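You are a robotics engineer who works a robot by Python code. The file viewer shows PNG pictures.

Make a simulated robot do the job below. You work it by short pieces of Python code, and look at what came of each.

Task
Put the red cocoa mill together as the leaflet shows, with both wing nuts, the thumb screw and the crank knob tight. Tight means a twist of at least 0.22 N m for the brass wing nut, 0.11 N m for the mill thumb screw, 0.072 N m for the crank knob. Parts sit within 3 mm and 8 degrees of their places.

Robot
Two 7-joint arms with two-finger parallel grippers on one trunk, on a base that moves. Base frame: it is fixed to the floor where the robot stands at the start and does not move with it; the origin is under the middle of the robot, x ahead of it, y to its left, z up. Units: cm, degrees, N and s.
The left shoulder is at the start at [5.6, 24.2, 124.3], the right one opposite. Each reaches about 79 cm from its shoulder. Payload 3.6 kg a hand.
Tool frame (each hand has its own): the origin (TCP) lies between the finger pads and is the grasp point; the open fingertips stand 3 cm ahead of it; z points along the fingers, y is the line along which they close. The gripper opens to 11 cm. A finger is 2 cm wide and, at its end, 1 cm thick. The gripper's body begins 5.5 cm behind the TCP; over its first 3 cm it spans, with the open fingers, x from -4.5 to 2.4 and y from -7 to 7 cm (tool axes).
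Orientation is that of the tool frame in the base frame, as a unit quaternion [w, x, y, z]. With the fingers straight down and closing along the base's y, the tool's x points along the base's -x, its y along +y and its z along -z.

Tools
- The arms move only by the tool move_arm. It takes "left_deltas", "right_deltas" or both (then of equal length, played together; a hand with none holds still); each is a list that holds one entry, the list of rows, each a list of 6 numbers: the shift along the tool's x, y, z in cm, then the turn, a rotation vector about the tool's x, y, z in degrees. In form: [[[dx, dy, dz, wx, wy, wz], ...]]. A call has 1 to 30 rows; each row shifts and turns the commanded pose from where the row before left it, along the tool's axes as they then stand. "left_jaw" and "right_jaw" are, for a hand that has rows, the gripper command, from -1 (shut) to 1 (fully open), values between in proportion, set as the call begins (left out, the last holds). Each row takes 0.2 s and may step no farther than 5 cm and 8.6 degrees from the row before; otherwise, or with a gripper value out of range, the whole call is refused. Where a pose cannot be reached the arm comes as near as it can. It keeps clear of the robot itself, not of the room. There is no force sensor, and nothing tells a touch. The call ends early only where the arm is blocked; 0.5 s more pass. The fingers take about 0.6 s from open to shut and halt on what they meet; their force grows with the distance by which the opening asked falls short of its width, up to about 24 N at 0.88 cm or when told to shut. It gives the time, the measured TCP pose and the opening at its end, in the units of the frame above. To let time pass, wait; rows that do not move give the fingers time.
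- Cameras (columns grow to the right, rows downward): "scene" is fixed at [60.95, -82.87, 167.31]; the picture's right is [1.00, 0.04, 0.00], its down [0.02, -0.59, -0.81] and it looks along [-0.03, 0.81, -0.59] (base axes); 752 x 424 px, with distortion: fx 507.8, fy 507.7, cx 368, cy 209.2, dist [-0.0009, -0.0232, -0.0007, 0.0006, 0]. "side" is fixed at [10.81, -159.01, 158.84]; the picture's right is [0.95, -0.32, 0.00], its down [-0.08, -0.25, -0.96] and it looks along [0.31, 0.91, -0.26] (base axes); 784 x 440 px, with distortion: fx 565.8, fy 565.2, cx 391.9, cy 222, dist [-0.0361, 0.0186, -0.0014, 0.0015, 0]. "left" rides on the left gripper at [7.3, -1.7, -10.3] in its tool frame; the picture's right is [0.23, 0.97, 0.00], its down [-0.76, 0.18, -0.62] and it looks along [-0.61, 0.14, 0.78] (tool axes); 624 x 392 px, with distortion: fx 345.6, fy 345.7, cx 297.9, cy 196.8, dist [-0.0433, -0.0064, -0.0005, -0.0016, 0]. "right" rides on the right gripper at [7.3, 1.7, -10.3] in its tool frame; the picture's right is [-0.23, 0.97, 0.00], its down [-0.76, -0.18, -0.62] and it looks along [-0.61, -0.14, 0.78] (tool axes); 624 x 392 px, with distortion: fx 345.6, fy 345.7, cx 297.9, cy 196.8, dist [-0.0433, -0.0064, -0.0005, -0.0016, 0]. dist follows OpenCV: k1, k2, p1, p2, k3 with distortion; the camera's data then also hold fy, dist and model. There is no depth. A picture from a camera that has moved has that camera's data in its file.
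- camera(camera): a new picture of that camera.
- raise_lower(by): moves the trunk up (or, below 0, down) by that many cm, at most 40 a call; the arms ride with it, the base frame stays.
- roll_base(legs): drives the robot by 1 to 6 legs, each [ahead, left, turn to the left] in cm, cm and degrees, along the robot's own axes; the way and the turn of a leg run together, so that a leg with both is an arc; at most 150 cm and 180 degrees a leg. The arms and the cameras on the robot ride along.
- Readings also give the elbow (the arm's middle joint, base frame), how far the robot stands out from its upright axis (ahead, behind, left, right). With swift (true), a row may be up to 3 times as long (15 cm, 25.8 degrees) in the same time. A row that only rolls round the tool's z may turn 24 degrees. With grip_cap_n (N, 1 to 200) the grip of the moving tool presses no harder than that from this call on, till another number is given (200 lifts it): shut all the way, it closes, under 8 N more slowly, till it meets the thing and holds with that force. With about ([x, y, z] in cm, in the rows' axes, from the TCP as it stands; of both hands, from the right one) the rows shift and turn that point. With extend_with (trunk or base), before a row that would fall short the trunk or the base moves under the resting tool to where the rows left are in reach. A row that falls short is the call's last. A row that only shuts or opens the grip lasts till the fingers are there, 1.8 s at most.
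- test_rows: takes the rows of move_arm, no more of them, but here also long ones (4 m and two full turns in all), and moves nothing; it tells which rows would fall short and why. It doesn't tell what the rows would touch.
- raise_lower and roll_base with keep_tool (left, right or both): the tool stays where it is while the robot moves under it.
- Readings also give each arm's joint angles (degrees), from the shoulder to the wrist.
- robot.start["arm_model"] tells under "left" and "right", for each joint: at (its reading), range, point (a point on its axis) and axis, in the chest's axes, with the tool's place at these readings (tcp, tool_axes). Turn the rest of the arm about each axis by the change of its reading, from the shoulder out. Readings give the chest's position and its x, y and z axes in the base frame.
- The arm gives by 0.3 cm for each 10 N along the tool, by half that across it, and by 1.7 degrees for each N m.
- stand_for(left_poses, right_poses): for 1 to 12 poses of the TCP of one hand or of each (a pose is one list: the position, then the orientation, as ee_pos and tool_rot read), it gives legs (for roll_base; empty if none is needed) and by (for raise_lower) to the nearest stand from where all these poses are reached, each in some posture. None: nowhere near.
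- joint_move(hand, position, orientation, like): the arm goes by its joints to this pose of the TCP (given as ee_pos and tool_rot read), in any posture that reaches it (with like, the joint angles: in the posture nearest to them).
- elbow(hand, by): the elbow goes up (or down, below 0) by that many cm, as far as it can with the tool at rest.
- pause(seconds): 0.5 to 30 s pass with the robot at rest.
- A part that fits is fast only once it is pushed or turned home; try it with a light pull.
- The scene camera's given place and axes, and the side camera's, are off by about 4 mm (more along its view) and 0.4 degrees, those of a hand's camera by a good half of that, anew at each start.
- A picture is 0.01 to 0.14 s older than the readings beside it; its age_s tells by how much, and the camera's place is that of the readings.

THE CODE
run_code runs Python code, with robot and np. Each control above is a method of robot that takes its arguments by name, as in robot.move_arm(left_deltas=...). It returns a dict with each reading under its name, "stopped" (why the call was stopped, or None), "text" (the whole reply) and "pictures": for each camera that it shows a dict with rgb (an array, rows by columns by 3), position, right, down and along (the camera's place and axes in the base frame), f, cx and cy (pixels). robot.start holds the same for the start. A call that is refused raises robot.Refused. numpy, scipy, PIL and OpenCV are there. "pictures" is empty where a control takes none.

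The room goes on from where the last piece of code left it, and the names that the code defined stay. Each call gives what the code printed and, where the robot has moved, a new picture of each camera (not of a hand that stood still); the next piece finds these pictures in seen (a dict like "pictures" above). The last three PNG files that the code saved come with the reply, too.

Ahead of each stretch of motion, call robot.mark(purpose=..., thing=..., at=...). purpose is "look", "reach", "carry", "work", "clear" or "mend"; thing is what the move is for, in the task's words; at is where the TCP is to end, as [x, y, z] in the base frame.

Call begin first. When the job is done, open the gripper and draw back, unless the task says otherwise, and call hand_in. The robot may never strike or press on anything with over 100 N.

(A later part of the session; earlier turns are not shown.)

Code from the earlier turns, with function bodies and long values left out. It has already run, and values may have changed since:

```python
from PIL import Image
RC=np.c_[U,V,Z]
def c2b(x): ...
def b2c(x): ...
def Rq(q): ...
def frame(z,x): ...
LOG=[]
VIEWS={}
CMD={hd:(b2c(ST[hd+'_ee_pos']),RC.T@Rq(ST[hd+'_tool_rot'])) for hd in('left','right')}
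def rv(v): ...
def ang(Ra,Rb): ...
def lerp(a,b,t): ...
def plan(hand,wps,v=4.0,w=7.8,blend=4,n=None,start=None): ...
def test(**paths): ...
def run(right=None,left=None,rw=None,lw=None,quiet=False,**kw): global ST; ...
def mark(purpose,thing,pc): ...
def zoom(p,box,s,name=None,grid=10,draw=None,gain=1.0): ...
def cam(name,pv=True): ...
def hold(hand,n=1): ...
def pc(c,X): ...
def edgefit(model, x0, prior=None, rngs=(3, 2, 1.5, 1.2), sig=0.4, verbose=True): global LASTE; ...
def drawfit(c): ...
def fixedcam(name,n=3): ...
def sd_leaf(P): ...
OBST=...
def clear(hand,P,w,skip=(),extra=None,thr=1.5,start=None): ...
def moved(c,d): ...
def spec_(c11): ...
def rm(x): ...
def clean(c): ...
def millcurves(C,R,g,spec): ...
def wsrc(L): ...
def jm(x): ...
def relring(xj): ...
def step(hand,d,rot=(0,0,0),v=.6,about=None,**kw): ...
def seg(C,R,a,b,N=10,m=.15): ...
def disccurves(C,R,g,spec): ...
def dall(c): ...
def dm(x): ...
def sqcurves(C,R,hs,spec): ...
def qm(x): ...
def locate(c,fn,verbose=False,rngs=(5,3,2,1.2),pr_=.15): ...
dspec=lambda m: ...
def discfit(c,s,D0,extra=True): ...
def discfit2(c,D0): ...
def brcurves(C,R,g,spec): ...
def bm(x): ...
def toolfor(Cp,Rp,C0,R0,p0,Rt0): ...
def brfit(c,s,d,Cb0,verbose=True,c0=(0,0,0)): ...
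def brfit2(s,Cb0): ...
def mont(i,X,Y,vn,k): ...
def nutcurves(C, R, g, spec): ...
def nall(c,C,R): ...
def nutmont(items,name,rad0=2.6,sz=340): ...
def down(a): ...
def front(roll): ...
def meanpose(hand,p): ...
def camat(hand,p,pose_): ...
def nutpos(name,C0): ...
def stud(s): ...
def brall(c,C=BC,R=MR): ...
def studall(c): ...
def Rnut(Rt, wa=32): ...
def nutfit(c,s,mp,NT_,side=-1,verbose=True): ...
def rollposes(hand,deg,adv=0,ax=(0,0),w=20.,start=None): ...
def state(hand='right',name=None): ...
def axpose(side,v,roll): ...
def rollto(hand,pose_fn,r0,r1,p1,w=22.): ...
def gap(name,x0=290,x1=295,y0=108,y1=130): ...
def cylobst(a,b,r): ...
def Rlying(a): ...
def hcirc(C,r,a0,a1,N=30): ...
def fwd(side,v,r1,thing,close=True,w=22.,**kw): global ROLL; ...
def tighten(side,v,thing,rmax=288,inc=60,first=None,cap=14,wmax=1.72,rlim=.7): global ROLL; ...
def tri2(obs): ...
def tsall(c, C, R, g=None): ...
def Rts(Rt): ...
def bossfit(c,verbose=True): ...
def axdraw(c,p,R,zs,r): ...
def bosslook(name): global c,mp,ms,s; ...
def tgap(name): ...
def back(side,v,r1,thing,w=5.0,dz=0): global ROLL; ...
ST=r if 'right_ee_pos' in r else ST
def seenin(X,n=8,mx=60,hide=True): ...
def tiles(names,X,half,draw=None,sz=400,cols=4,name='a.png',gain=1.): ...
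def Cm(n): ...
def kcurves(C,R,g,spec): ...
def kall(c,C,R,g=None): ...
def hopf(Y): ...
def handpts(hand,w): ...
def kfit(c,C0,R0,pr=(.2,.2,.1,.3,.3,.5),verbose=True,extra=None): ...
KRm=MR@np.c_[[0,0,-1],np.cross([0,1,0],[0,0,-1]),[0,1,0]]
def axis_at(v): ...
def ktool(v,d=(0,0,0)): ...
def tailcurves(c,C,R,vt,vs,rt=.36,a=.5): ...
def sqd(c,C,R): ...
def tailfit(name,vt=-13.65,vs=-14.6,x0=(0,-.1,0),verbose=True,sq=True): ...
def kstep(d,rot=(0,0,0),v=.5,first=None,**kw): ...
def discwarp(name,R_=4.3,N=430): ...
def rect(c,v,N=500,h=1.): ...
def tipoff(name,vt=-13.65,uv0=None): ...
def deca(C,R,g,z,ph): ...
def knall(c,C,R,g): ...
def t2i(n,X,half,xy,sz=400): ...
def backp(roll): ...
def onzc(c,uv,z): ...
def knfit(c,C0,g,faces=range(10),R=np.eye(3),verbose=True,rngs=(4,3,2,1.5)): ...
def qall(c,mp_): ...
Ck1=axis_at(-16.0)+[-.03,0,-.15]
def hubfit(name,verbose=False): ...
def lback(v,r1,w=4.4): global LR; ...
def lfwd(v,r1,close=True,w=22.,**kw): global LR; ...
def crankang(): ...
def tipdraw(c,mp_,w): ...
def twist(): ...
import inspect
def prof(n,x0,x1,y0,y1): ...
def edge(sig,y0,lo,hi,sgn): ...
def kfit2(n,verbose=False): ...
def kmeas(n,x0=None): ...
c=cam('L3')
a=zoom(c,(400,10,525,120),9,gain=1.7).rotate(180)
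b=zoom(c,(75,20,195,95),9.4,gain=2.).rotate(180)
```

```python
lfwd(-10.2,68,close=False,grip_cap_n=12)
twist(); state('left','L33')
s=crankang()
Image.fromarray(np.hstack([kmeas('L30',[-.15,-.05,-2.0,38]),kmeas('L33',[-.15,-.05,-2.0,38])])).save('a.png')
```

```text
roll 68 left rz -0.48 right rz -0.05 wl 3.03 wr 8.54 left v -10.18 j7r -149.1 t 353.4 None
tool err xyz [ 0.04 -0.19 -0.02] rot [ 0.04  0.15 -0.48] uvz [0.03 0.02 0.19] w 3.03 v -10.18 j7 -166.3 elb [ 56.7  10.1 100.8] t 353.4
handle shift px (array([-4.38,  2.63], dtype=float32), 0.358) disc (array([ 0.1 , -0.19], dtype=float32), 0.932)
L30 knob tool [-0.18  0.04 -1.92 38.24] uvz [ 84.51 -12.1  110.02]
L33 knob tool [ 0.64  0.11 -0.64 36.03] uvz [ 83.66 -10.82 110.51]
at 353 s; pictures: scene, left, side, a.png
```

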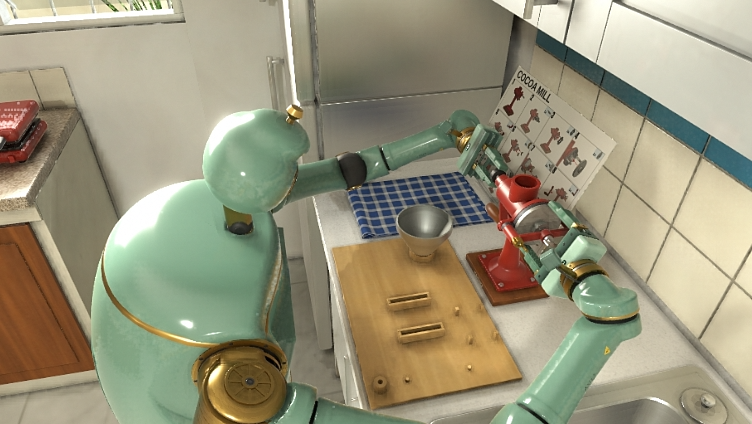

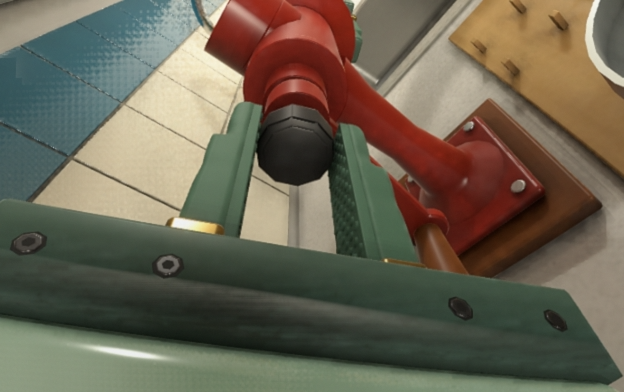

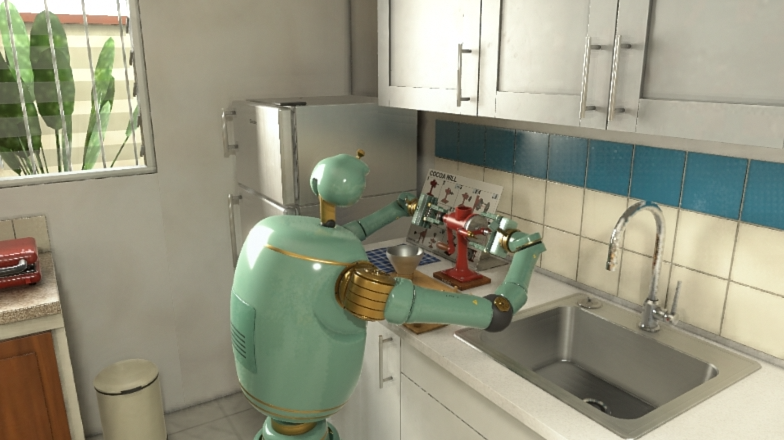

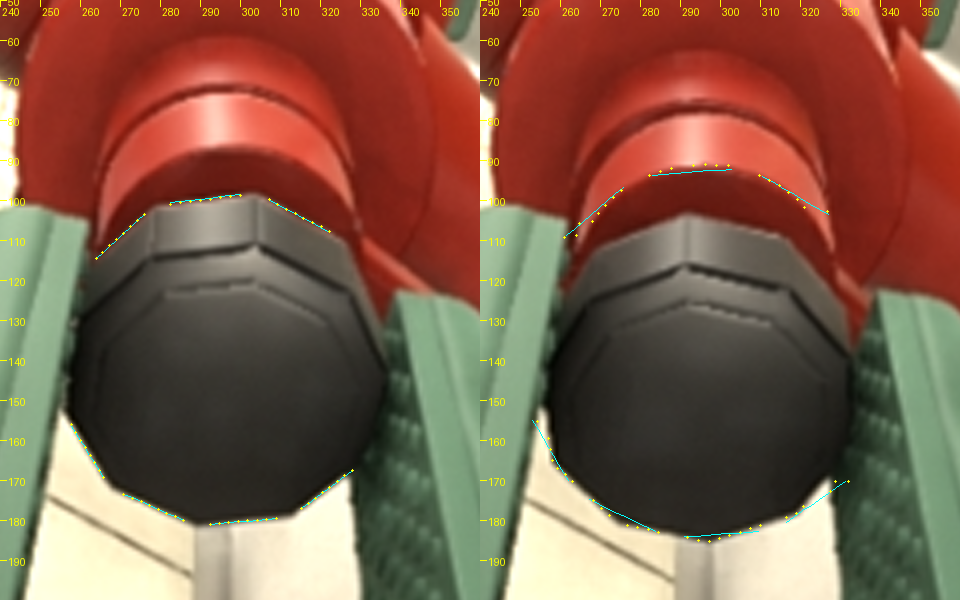

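```python
def kover(c,th):
    return kall(c,Ck1,rv([0,th,0])@KRm)
s=fixedcam('sc',3); ms=moved(s,[.02,.09,-.1])
c=Cm('L33')
def col(L,cl): return [(a,cl,k) for a,_,k in L]
zoom(c,(300,60,520,290),4.5,name='a.png',draw=col(kover(c,0),(0,255,255))+col(kover(c,-10),(255,255,0)),gain=1.5)
c2=Cm('L30')
zoom(c2,(300,60,520,290),4.5,name='b.png',draw=col(kover(c2,0),(0,255,255))+col(kover(c2,-10),(255,255,0)),gain=1.5)
print(KRm.round(2))
```

```text
[[ 0. -1. -0.]
 [ 0. -0.  1.]
 [-1.  0.  0.]]
at 353 s; pictures: a.png, b.png
```

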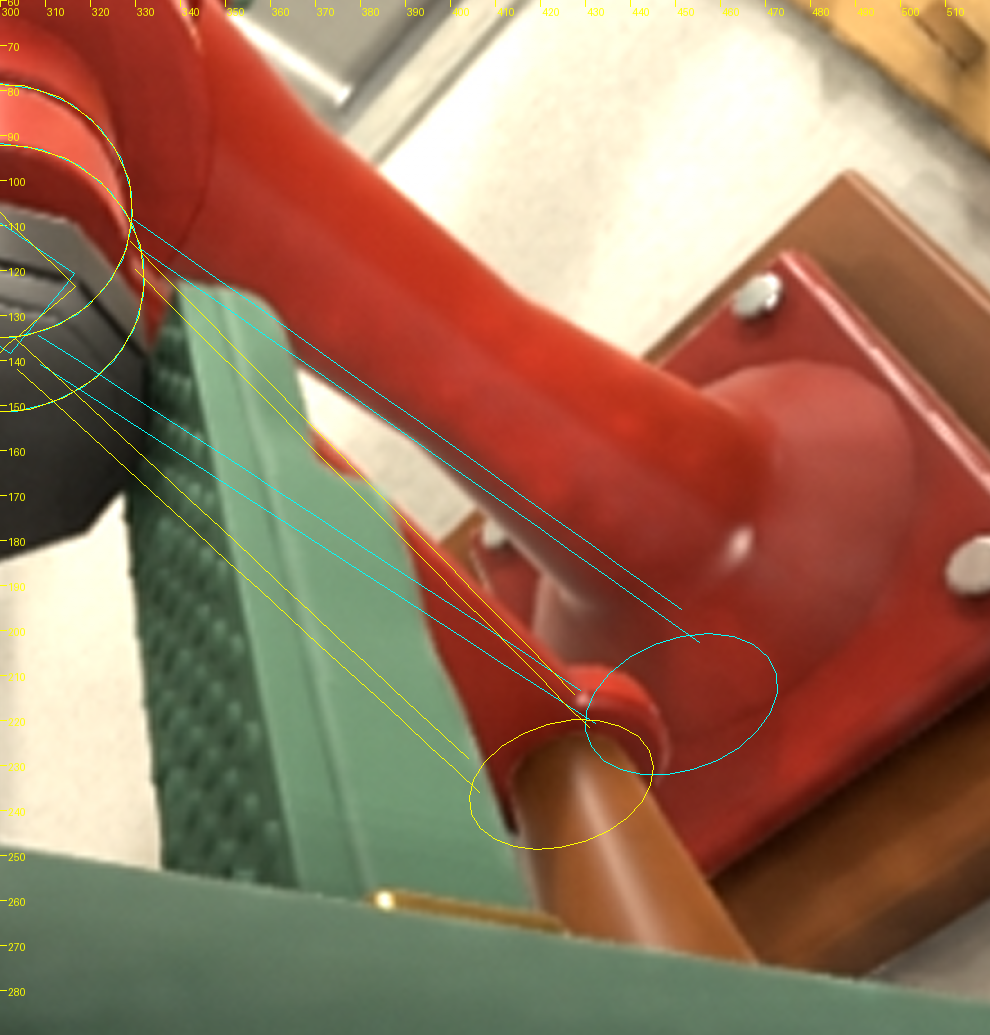

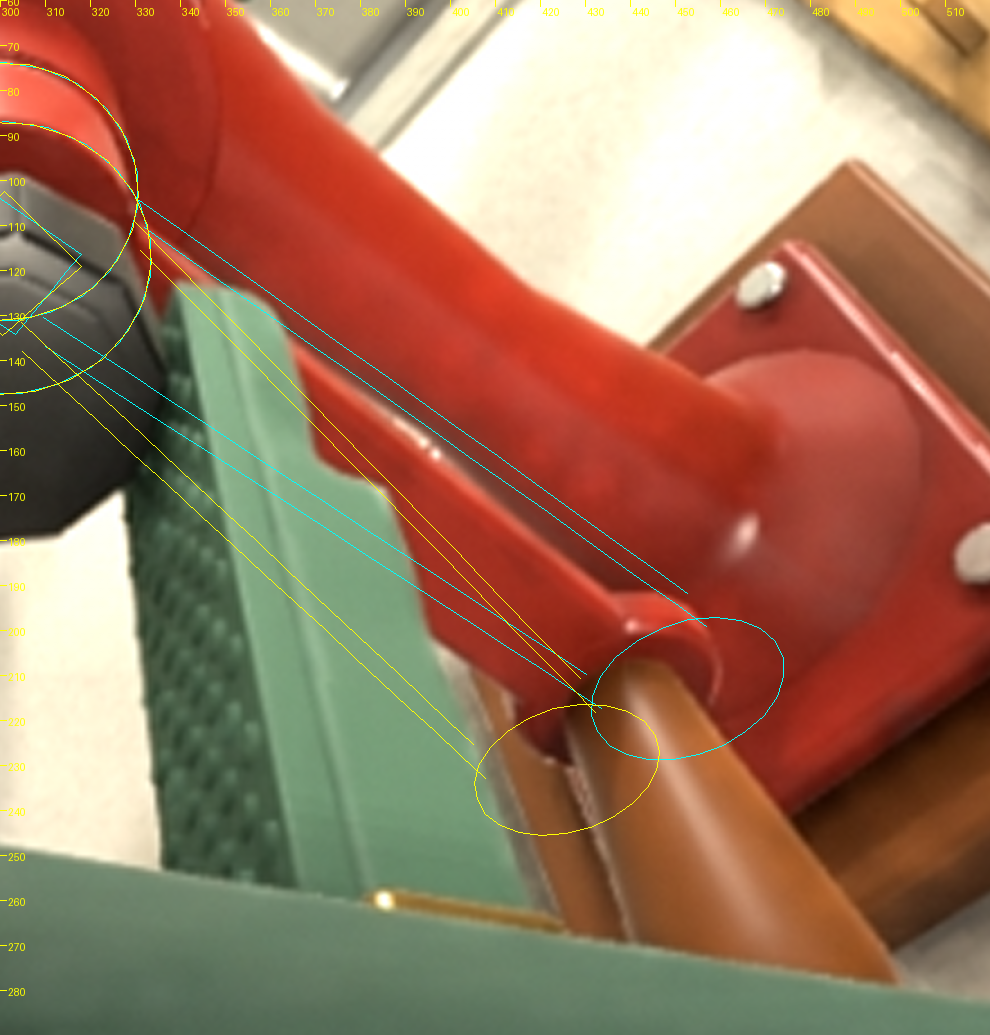

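```python
print(CMD['right'][0], ang(CMD['right'][1],front(-65)))
pR=CMD['right'][0].copy()
P=[(pR,front(-65+d)) for d in (1,3,5.5,7.5,8.5)]
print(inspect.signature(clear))
print(clear('right',P,8.54,thr=1.5))
print(test(right=P))
```

```text
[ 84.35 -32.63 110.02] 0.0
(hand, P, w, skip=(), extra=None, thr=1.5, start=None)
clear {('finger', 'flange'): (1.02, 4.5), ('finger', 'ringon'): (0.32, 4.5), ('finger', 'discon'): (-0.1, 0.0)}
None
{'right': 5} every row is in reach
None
at 353 s; pictures: scene, side
```

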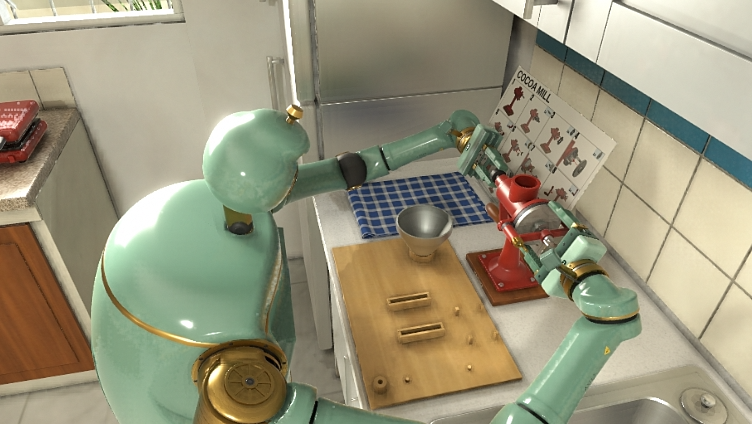

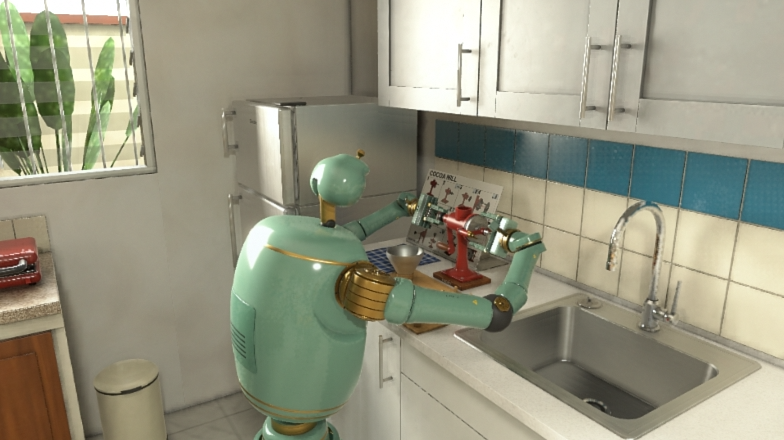

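```python
pL=CMD['left'][0].copy()
mark('work','crank knob',pL)
PR=hold('right',2)+[(pR,front(-65+d)) for d in (1,3,5.5,7.5,8.5)]
PL=hold('left',2)+[(pL,backp(68+d)) for d in (.4,1.1,2,2.7,3)]
run(right=PR,left=PL,lw=0,quiet=True,grip_cap_n=200); LR=71
twist(); state('left','L34'); state('right','R105')
s=crankang()
c=Cm('L34')
zoom(c,(240,50,520,290),4,name='a.png',draw=col(kover(c,0),(0,255,255)),gain=1.5)
```

```text
roll 71 left rz -1.46 right rz -0.77 wl 3.02 wr 8.55 left v -10.16 j7r -141.6 t 354.9 None
tool err xyz [-0.02 -0.14 -0.04] rot [-0.08  0.17 -1.46] uvz [0.07 0.04 0.12] w 3.02 v -10.16 j7 -168.9 elb [ 56.7  10.1 101. ] t 354.9
tool err xyz [-0.03  0.16  0.07] rot [ 0.73  0.05 -0.77] uvz [0.11 0.07 0.11] w 8.55 v -32.56 j7 -141.6 elb [ 60.1 -64.2 101.2] t 354.9
handle shift px (array([ 0.37, -1.45], dtype=float32), 0.55) disc (array([-0.12, -0.23], dtype=float32), 0.933)
at 355 s; pictures: scene, right, side, a.png
```

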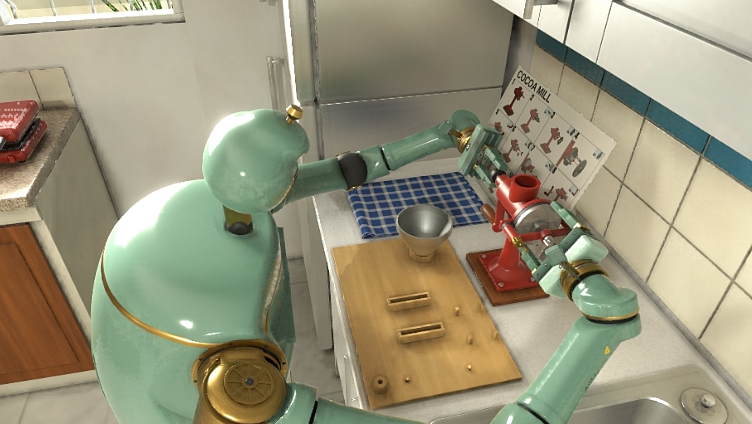

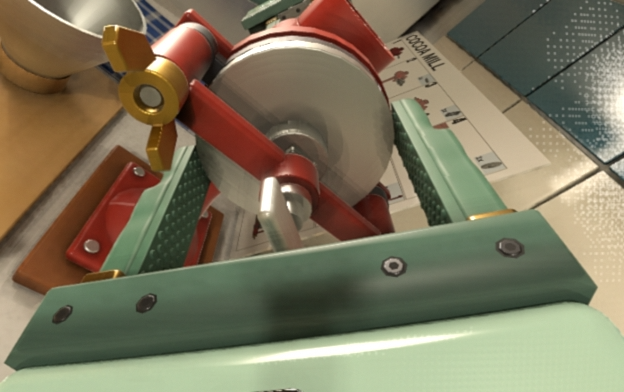

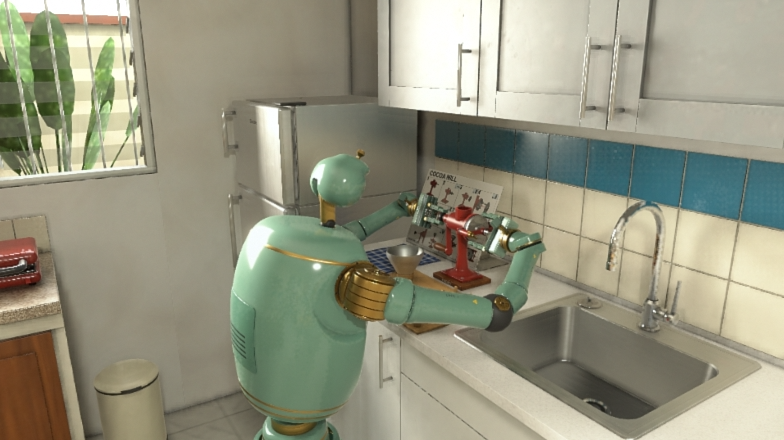

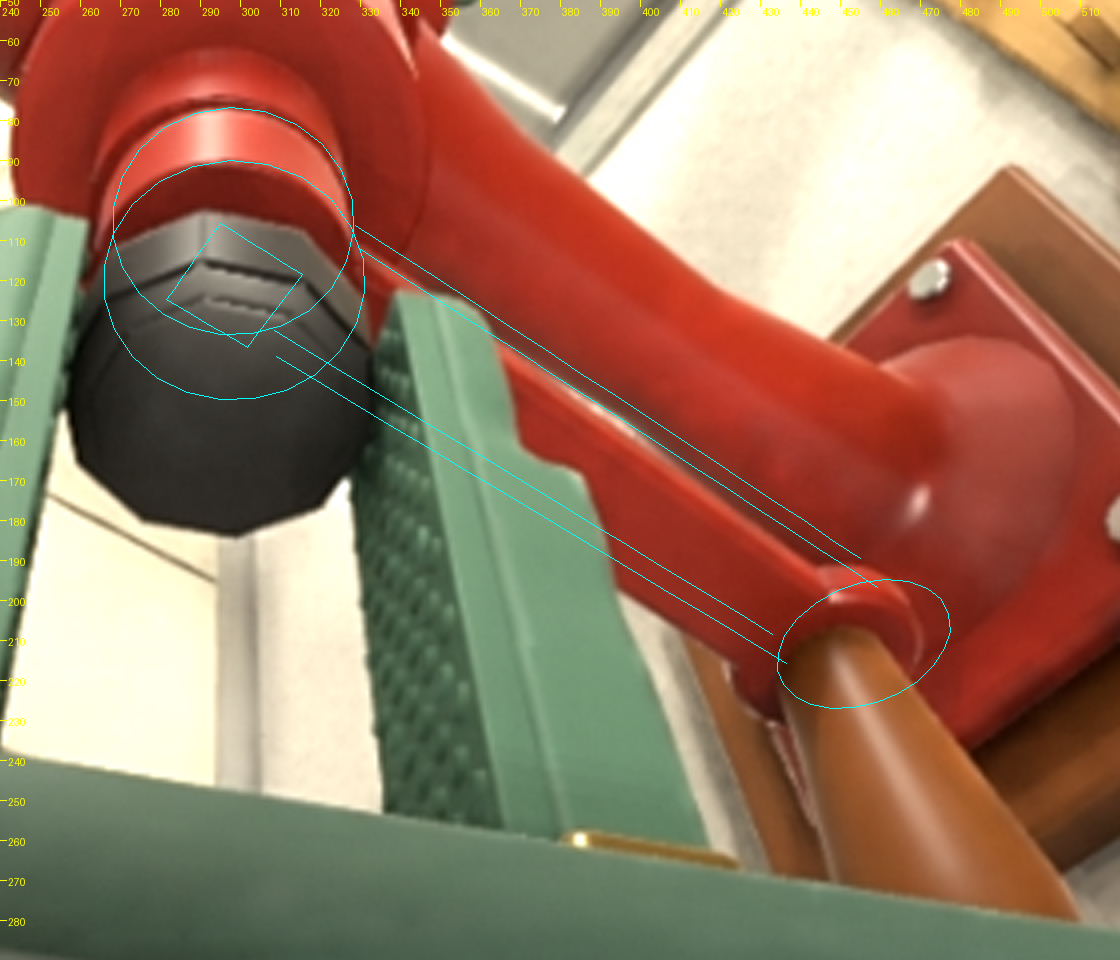

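```python
TH=np.array([84.33,-23.1,115.3])
cands=[]
for n,v in VIEWS.items():
    if v.get('hand') not in('left','right'): continue
    c=Cm(n); 
    out=[]
    for X in (TH,np.array([68.8,-13.12,97.])):
        d=c2b(X)-c['position']; uv=pc(c,X[None])[0]; dep=d@c['along']
        ok=dep>3 and 20<uv[0]<604 and 10<uv[1]<215+uv[0]*.13
        out.append((ok,round(float(np.linalg.norm(d))),round(float(np.degrees(np.arcsin(-d[2]/np.linalg.norm(d)))))))
    cands.append((n,out))
print('throat',[(n,o[0][1:]) for n,o in cands if o[0][0] and o[0][2]>5])
print('hopper',[(n,o[1][1:]) for n,o in cands if o[1][0]])
tiles([Cm(n) for n in ['R19','R22','R23','R24','R25']]+[moved(fixedcam('sc',3),[.02,.09,-.1])],TH,4.5,cols=3,sz=500,name='a.png',gain=1.5,draw=lambda c:[(pc(c,hcirc(TH,2.55,0,360,50)),(0,255,255),'line')])
```

```text
Traceback (most recent call last):
  File "code184", line 5, in <module>
    c=Cm(n);
  File "code128", line 4, in Cm
    a=campose(v['hand'],v); b=(b2c(v['tp']),RC.T@v['tR']); return camat(v['hand'],v,lerp(a,b,.5))
                                   ~^^^^^^
KeyError: 'tp'
at 355 s; pictures: none, as the robot has not moved
```

```python
def CC(n): return Cm(n) if 'tp' in VIEWS[n] else cam(n)
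cands=[]
for n,v in VIEWS.items():
    if v.get('hand') not in('left','right'): continue
    c=CC(n); out=[]
    for X in (TH,np.array([68.8,-13.12,97.])):
        d=c2b(X)-c['position']; uv=pc(c,X[None])[0]; dep=d@c['along']
        ok=dep>3 and 20<uv[0]<604 and 10<uv[1]<215+uv[0]*.13
        out.append((ok,round(float(np.linalg.norm(d))),round(float(np.degrees(np.arcsin(-d[2]/np.linalg.norm(d)))))))
    cands.append((n,out))
print('throat',[(n,o[0][1:]) for n,o in cands if o[0][0] and o[0][2]>5])
print('hopper',[(n,o[1][1:]) for n,o in cands if o[1][0]])
tiles([CC(n) for n in ['R19','R22','R23','R24','R25']]+[moved(fixedcam('sc',3),[.02,.09,-.1])],TH,4.5,cols=3,sz=500,name='a.png',gain=1.5,draw=lambda c:[(pc(c,hcirc(TH,2.55,0,360,50)),(0,255,255),'line')])
```

```text
throat [('R22', (19, 44)), ('R23', (19, 45)), ('R24', (18, 47)), ('R25', (17, 52))]
hopper [('R0', (75, 47)), ('L0', (66, 49)), ('R1', (65, 38)), ('R2', (58, 44)), ('L2', (42, 57)), ('R14', (38, 46)), ('R17', (38, 46)), ('R18', (38, 46)), ('R19', (27, 50)), ('R20', (24, 46)), ('R21', (24, 46)), ('R27', (39, 47)), ('R38', (45, 14)), ('R39', (45, 14)), ('R40', (44, 14)), ('R41', (41, 15)), ('R42', (41, 16)), ('R46', (40, 28)), ('R47', (39, 28)), ('R48', (39, 28)), ('R49', (39, 28)), ('R50', (40, 16)), ('R53', (39, 28)), ('R54', (38, 27)), ('R55', (38, 27)), ('R56', (38, 27)), ('R57', (38, 27)), ('R58', (38, 27)), ('R59', (38, 27)), ('R60', (41, 31)), ('R75', (46, 27)), ('R92', (46, 21)), ('R93', (46, 21)), ('R94', (44, 26)), ('R97', (42, 27)), ('R98', (49, 23)), ('R99', (49, 23)), ('R100', (49, 23)), ('L22', (22, 43)), ('R101', (49, 23)), ('R105', (37, 31))]
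at 355 s; pictures: a.png
```

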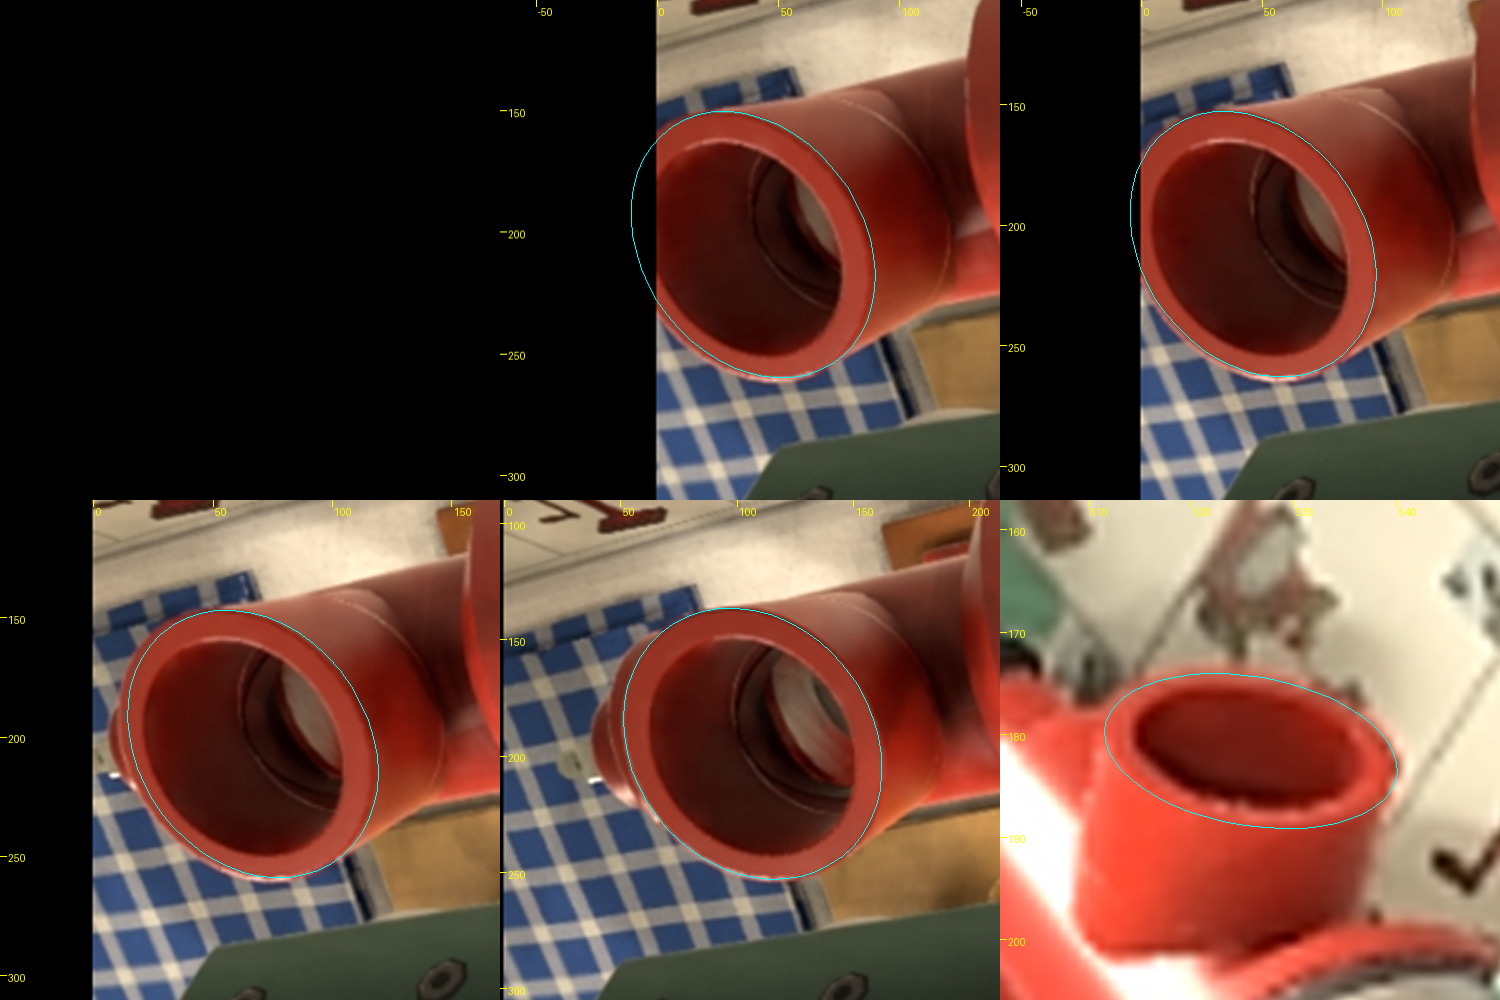

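```python
sc0=moved(fixedcam('sc',4),[.02,.09,-.1])
VS=[CC(n) for n in ['R23','R24','R25']]
def thm(x):
    C=x[:3]; L=[]
    for c in VS:
        o=dict(src=c.get('src',c),thr=1.5)
        L.append((c,hcirc(C,x[3],0,350,40),o))
        L.append((c,hcirc(C,x[4],30,200,24),o))
    L.append((sc0,hcirc(C,x[3],0,350,30),dict(src=sc0.get('src',sc0),thr=1.5,rs=.5)))
    return L
x=edgefit(thm,[84.33,-23.1,115.3,2.05,2.58],[.1,.3,.3,.2,.2])
tiles(VS+[sc0],TH,3.5,cols=4,sz=400,name='a.png',gain=1.5,draw=drawfit)
xth=x
HC3=np.array([68.8,-13.12,101.1])
def hop(c,C=HC3):
    return [(pc(c,hcirc(C+[0,0,dz],r,0,360,60)),cl,'line') for dz,r,cl in((0,5.97,(0,255,255)),(-1.6,5.97,(0,255,0)),(-7.6,2.45,(255,0,255)),(-9.25,1.95,(255,255,0)))]
tiles([CC(n) for n in ['L2','R19','R20','R41','R50','R93']]+[CC('R14'),sc0],HC3-[0,0,4],8,cols=4,sz=400,name='b.png',gain=1.2,draw=hop)
```

```text
fit [84.334, -23.264, 115.546, 2.006, 2.544] 
 +- [0.008, 0.039, 0.043, 0.009, 0.01] 
 res [(40, 0.08, 0.39), (12, 0.17, 0.18), (21, -0.28, 0.71), (16, 0.32, 0.85), (40, -0.05, 0.46), (20, -0.47, 0.34), (23, 0.28, 0.39)]
at 355 s; pictures: a.png, b.png
```

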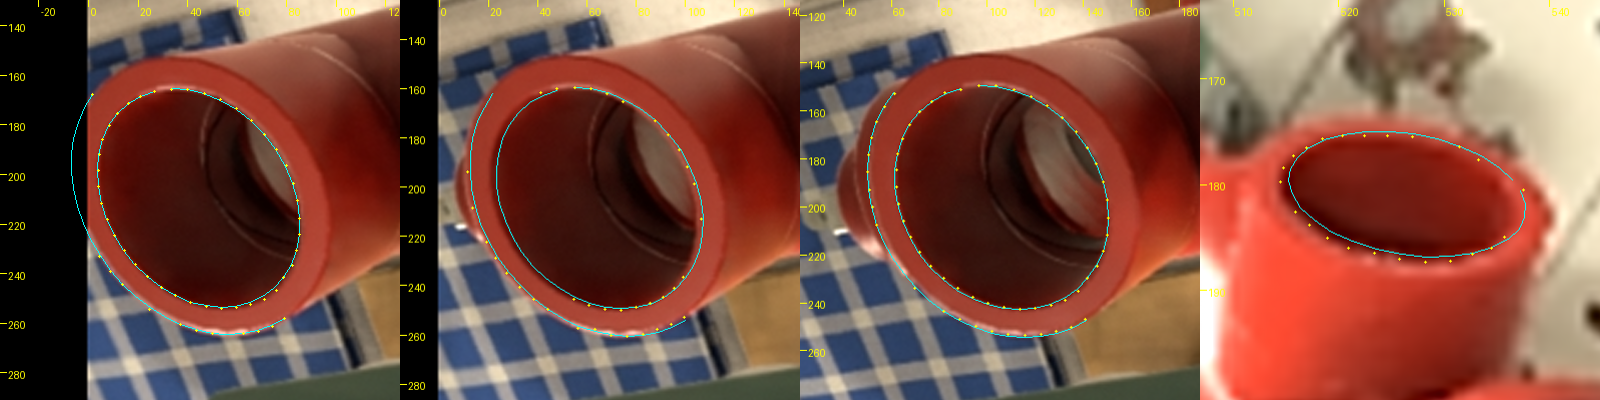

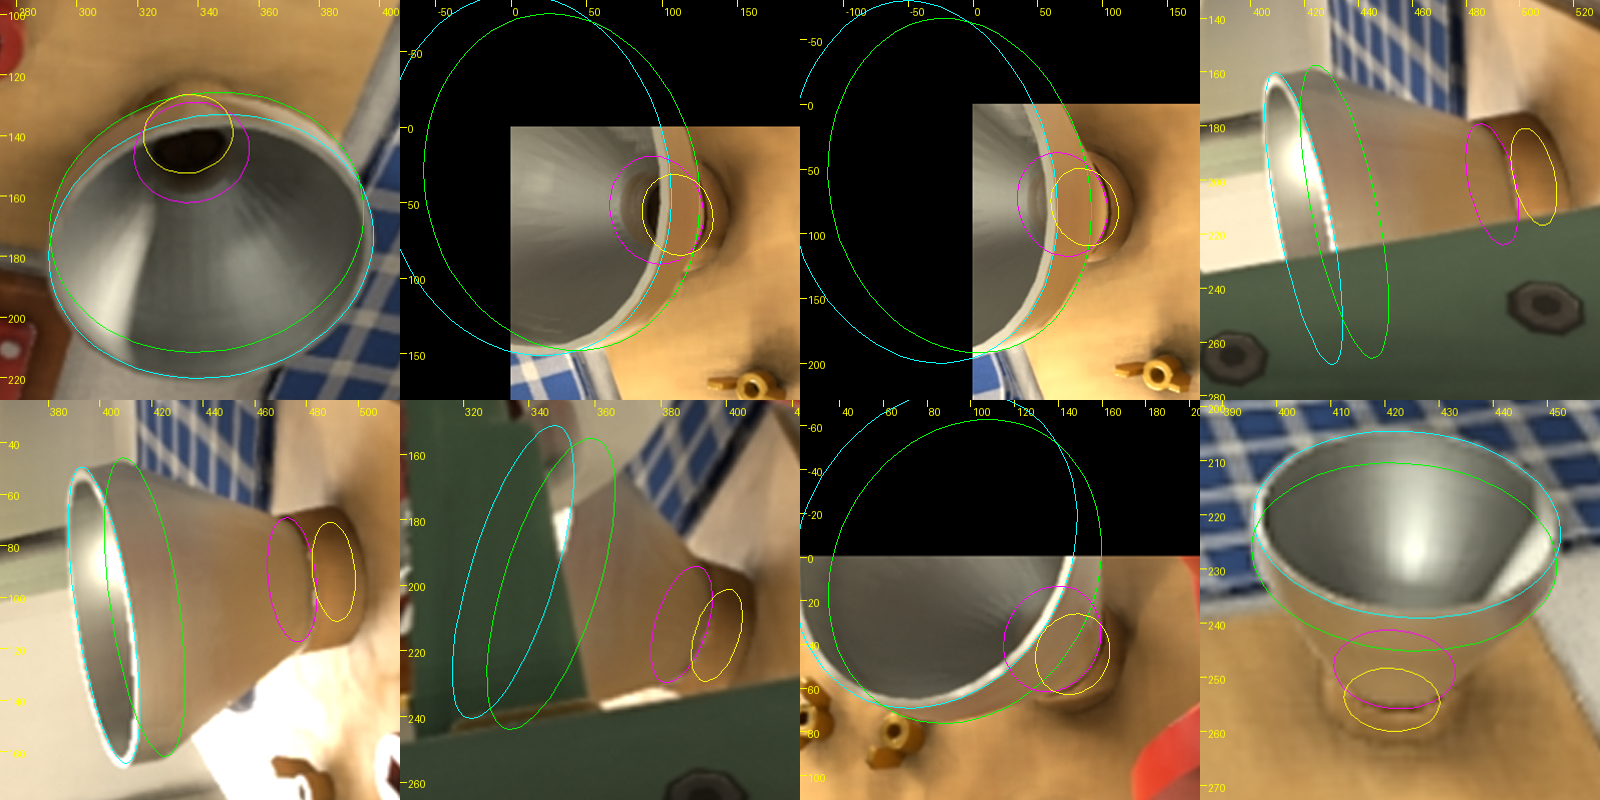

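```python
print(list(OBST.keys()))
SL=np.array([31.5,-7,109.2]); last=None
for r,cm in LOG:
    if 'left_elbow' not in r: continue
    p=b2c(r['left_ee_pos']); R=RC.T@Rq(r['left_tool_rot']); W=p-19*R[:,2]; E=b2c(r['left_elbow'])
    if last is not None and np.linalg.norm(W-last)<3: continue
    last=W; a=(W-SL)/np.linalg.norm(W-SL); o=(E-SL)-((E-SL)@a)*a; h=np.cross([0,0,1],a); h/=np.linalg.norm(h); dn=np.cross(h,a)
    print(r['clock'],'W',W.round(0),'d',round(np.linalg.norm(W-SL)),'E',E.round(0),'swivel',round(np.degrees(np.arctan2(o@dn,o@h))),'q',np.round(r['left_joint angles']).astype(int))
print([(j['range']) for j in robot.start['arm_model']['left']['joints']] if 'joints' in robot.start['arm_model']['left'] else robot.start['arm_model']['left'])
```

```text
['counter', 'board', 'wall', 'cab', 'fridge', 'leaf', 'millbase', 'column', 'barrel', 'boss', 'tail', 'flange', 'throat', 'ears', 'stud1', 'stud2', 'augsq', 'ringslot', 'discslot', 'hopper', 'tap', 'ringon', 'ringonears', 'discon', 'hubon', 'leg1', 'leg2', 'bar', 'bboss', 'chest', 'head', 'n1on', 'n2on', 'ts', 'crankon', 'hubk', 'handleon']
8.6 W [ 68.   1. 127.] d 41 E [ 46.  18. 122.] swivel -7 q [ 149   59 -115  105 -115   86 -173]
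276.5 W [ 60. -22. 117.] d 33 E [ 59.   6. 118.] swivel -11 q [ 123   31  -94  124 -113  105   60]
277.7 W [ 60. -22. 114.] d 32 E [ 59.   7. 117.] swivel -11 q [ 120   31  -97  126 -116  101   64]
279.5 W [ 59. -22. 119.] d 33 E [ 58.   7. 120.] swivel -12 q [ 126   31  -92  124 -110  106   59]
284.2 W [ 84.  10. 104.] d 56 E [ 56.  12. 102.] swivel 21 q [  84   43  -60   57  -44   96 -114]
288.6 W [ 84.   7. 104.] d 54 E [ 55.  12. 102.] swivel 22 q [  83   42  -59   63  -41   87 -107]
296.5 W [ 53. -32. 118.] d 34 E [ 60.  -4. 122.] swivel -20 q [128  10 -92 122 -96  95 101]
298.0 W [ 56. -37. 117.] d 39 E [ 61.  -8. 121.] swivel -20 q [127   3 -95 111 -98  94  98]
306.2 W [ 84.  10. 110.] d 56 E [ 56.  13. 108.] swivel 7 q [100  46 -80  57 -35  94 156]
{'at': [143.15, 26.19, -87.77, 94.81, -95.41, 136.53, -154.56], 'range': [[-66.0, 170.0], [-23.0, 147.0], [-147.0, 147.0], [2.0, 144.0], [-164.0, 164.0], [-164.0, 164.0], [-172.0, 172.0]], 'point': [[1.95, 17.37, 0.02], [1.95, 24.18, 0.02], [6.98, 28.31, 6.74], [19.41, 35.33, 23.53], [22.75, 27.82, 28.61], [26.42, 9.59, 34.78], [26.97, 9.59, 29.3]], 'axis': [[0.0, -1.0, 0.0], [-0.8005, 0.0, 0.5994], [-0.5378, -0.4413, -0.7183], [0.8102, -0.035, -0.5851], [-0.1872, 0.9305, -0.3148], [0.3192, 0.7826, 0.5345], [-0.1004, 0.0005, 0.9949]], 'slides': [False, False, False, False, False, False, False], 'tcp': [28.33, 9.58, 15.87], 'tool_axes': [[-0.9949, -0.001, -0.1004], [-0.0009, 1.0, -0.0006], [0.1004, -0.0005, -0.9949]]}
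at 355 s; pictures: none, as the robot has not moved
```

```python
AL=55.
def pinch(phi,C,depth=1.45,al=AL,rp=5.68):
    # left hand; rim centre C (top), pinch at azimuth phi, hand comes in along the tangent
    f=np.radians(phi); er=np.array([np.cos(f),np.sin(f),0]); et=np.array([-np.sin(f),np.cos(f),0])  # direction of travel (phi=180: -v)
    s,c_=np.sin(np.radians(al)),np.cos(np.radians(al)); z=et*s-np.array([0,0,c_]); x=et*c_+np.array([0,0,s])
    mid=(depth*s/c_-depth*c_/s)/2
    corner=np.array(C)+er*rp+et*mid-[0,0,depth]
    return corner+x-3*z, frame(z,x)
G,RG=pinch(180,HC3); print(G,RG.round(2))
Hov=G-RG[:,2]*2.5+[0,0,2.2]
p0=CMD['left'][0]
wl=[(p0+[0,4.6,.2],backp(71)),(np.array([77,-5.5,109.5]),lerp((p0,backp(71)),(p0,RG),.4)[1]),(Hov,RG)]
PL=plan('left',wl,v=3.5,w=7.5)
clear('left',PL,4.5,thr=2.)
def elb(P,sw=0,S=SL):
    out=[]
    for p,R in P:
        W=p-19*R[:,2]; d=np.linalg.norm(W-S); a=(W-S)/d; h=np.cross([0,0,1],a); h/=np.linalg.norm(h); dn=np.cross(h,a); o=np.sqrt(max(30.5**2-d*d/4,0))
        out.append((S+W)/2+o*(h*np.cos(np.radians(sw))+dn*np.sin(np.radians(sw))))
    return np.array(out)
for sw in (0,40):
    E=elb(PL,sw); print(sw,'fridge',OBST['fridge'](E).round(1),'counter',OBST['counter'](E).min().round(1),E[-1].round(0))
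print(OBST['fridge'](np.array([[30,40,110.],[60,20,110.]])))
pr=CMD['right'][0]
Rr_=rv([0,0,-25])@front(-62)
wr=[(pr+[0,-10,.2],CMD['right'][1]),(np.array([69,-44,115.]),Rr_)]
PR=plan('right',wr,n=len(PL),blend=3); print(len(PL),len(plan('right',wr,blend=3)))
clear('right',PR,10.4,thr=1.5)
test(left=PL,right=PR)
```

```text
[ 63.12 -11.76 102.19] [[-0.   -1.   -0.  ]
 [-0.57  0.   -0.82]
 [ 0.82  0.   -0.57]]
clear {('finger', 'tail'): (1.66, 0.0), ('finger', 'crankon'): (1.85, 0.0), ('finger', 'hubk'): (1.95, 0.0)}
0 fridge [13.2 12.5 10.6  9.2  8.1  7.2  6.5  5.8  5.4  5.3  5.4  5.7  5.9  6. ] counter 18.6 [ 38.  23. 113.]
40 fridge [16.1 15.2 13.6 12.4 11.5 10.7 10.1  9.6  9.2  8.9  8.7  8.6  8.5  8.5] counter 7.6 [43. 18. 97.]
[12.  7.]
14 9
clear {('finger', 'ringon'): (0.98, 0.0), ('finger', 'discon'): (0.85, 0.0)}
{'left': 14, 'right': 14} every row is in reach
at 355 s; pictures: scene, side
```

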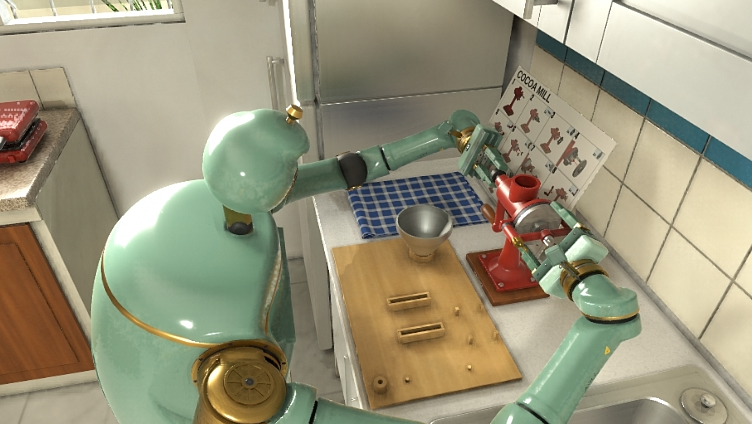

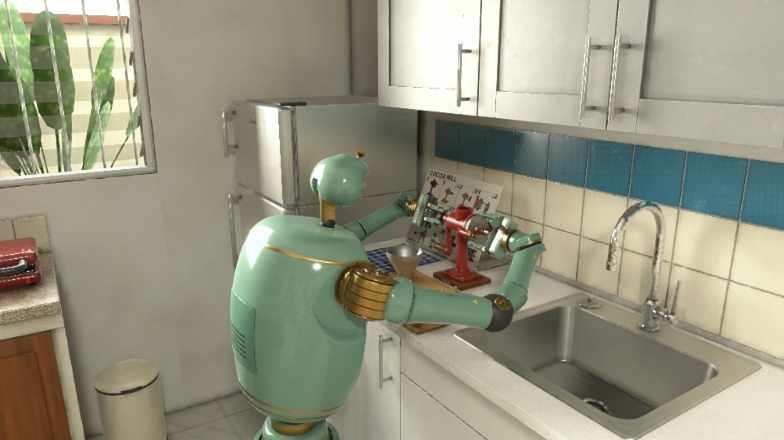

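```python
sc=fixedcam('sc',2); sd=fixedcam('sd',2)
def fr(c):
    L=[]
    for u,v,cl in((42,27,(255,0,0)),(48,27,(0,255,0)),(48,32,(0,255,255)),(42,32,(255,255,0)),(90,27,(255,0,255)),(90,32,(0,0,255))):
        L.append((pc(c,np.linspace([u,v,90],[u,v,150],20)),cl,'line'))
    return L
zoom(sc,(240,0,540,260),4,name='a.png',draw=fr(sc),grid=20)
zoom(sd,(200,80,450,290),4.5,name='b.png',draw=fr(sd),grid=20)
```

```text
at 355 s; pictures: a.png, b.png
```

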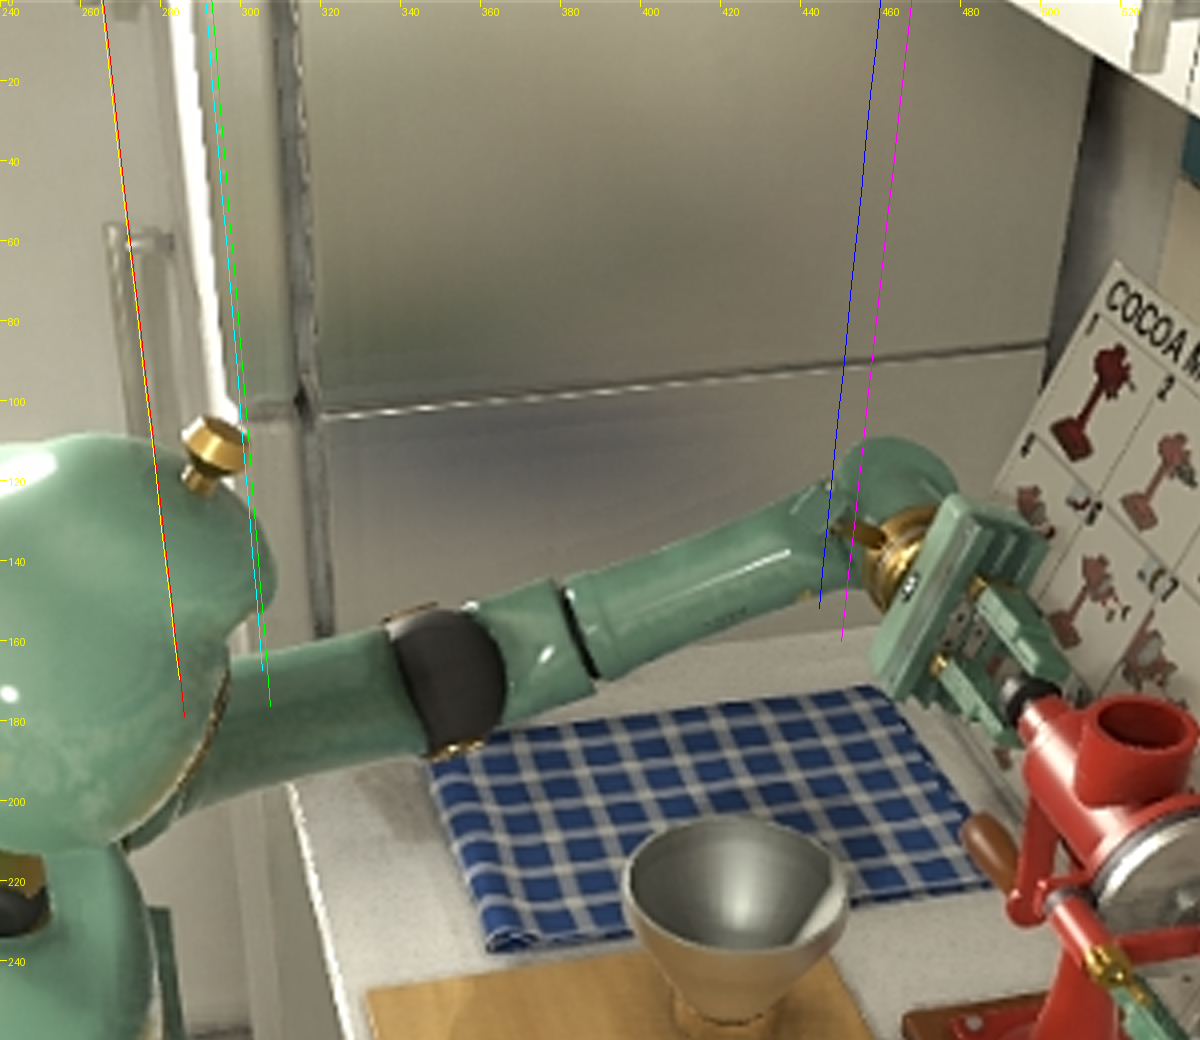

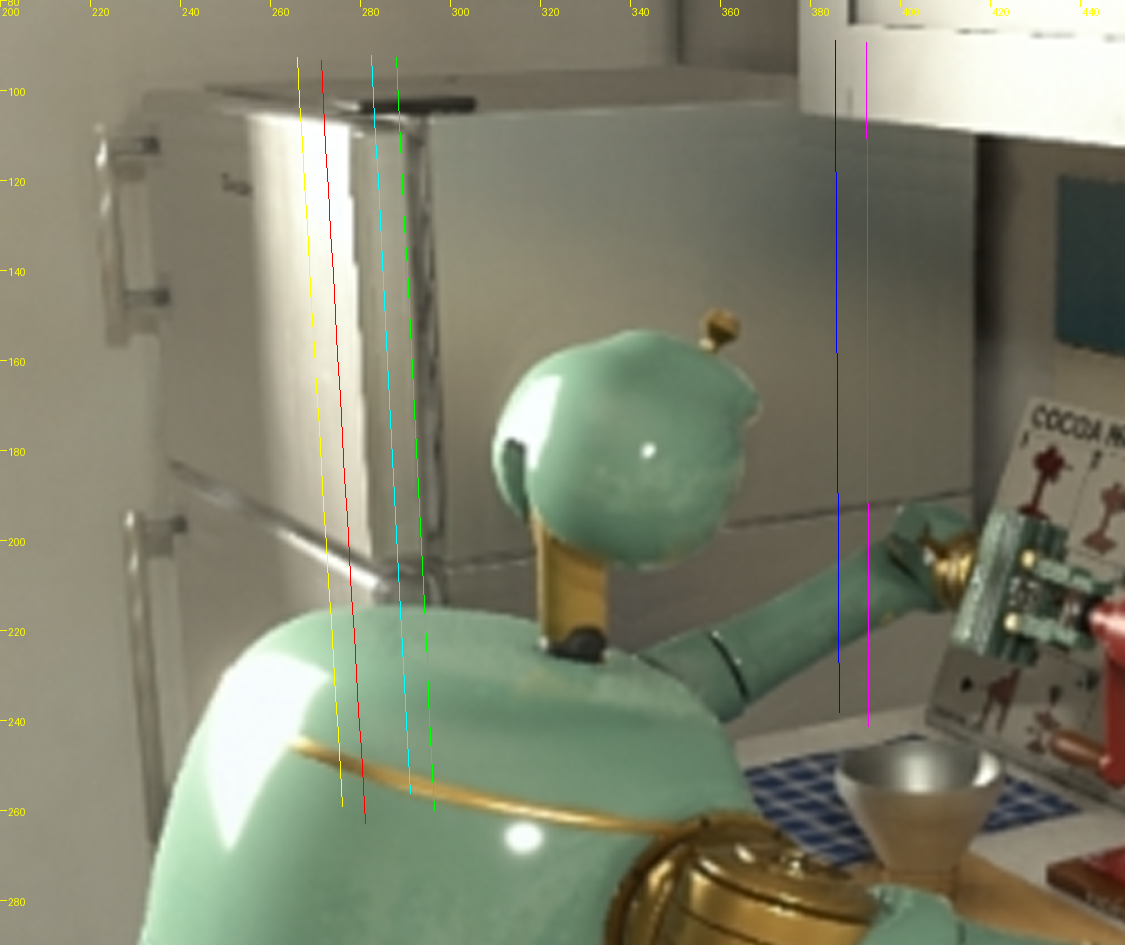

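```python
mark('clear','crank knob',CMD['left'][0])
run(left=hold('left',2),right=hold('right',2),lw=4.5,rw=10.4,quiet=True)
print(ST['left_gripper_width'],ST['right_gripper_width'])
if ST['left_gripper_width']>3.8 and ST['right_gripper_width']>9.6:
    mark('reach','hopper',G)
    run(left=PL,right=PR)
    state('left','L35'); state('right','R106')
    c=Cm('L35'); zoom(c,(0,0,624,392),2,name='a.png',draw=hop(c),grid=50)
    c=Cm('R106'); zoom(c,(0,0,624,392),2,name='b.png',draw=[(pc(c,hcirc([84.33,-23.2,115.45],2.55,0,360,50)),(0,255,255),'line')]+kover(c,0),grid=50)
```

```text
4.51 10.44
right t 359.6 tcp [ 68.94 -43.88 115.09] err [-0.06  0.12  0.09] [-0.48 -0.09  0.58] w 10.44 q [75.8, 64.8, -44.2, 129.5, -79.6, 27.4, -81.8] elb [ 45.67 -82.43 104.08]
left t 359.6 tcp [ 63.21  -9.59 105.99] err [0.09 0.12 0.17] [-0.14  0.31 -0.21] w 4.51 q [70.4, 72.7, -36.0, 120.4, -74.2, 86.7, -68.8] elb [ 42.35  22.51 105.31]
tool err xyz [ 0.08 -0.12 -0.22] rot [-0.29  0.15 -0.19] uvz [0.12 0.13 0.19] w 4.51 v -9.58 j7 -68.8 elb [ 42.4  22.5 105.3] t 359.6
tool err xyz [0.15 0.13 0.12] rot [ 0.62  0.29 -0.21] uvz [-0.02  0.15  0.18] w 10.44 v -43.85 j7 -81.8 elb [ 45.7 -82.4 104.1] t 359.6
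at 360 s; pictures: scene, right, left, side, a.png, b.png
```

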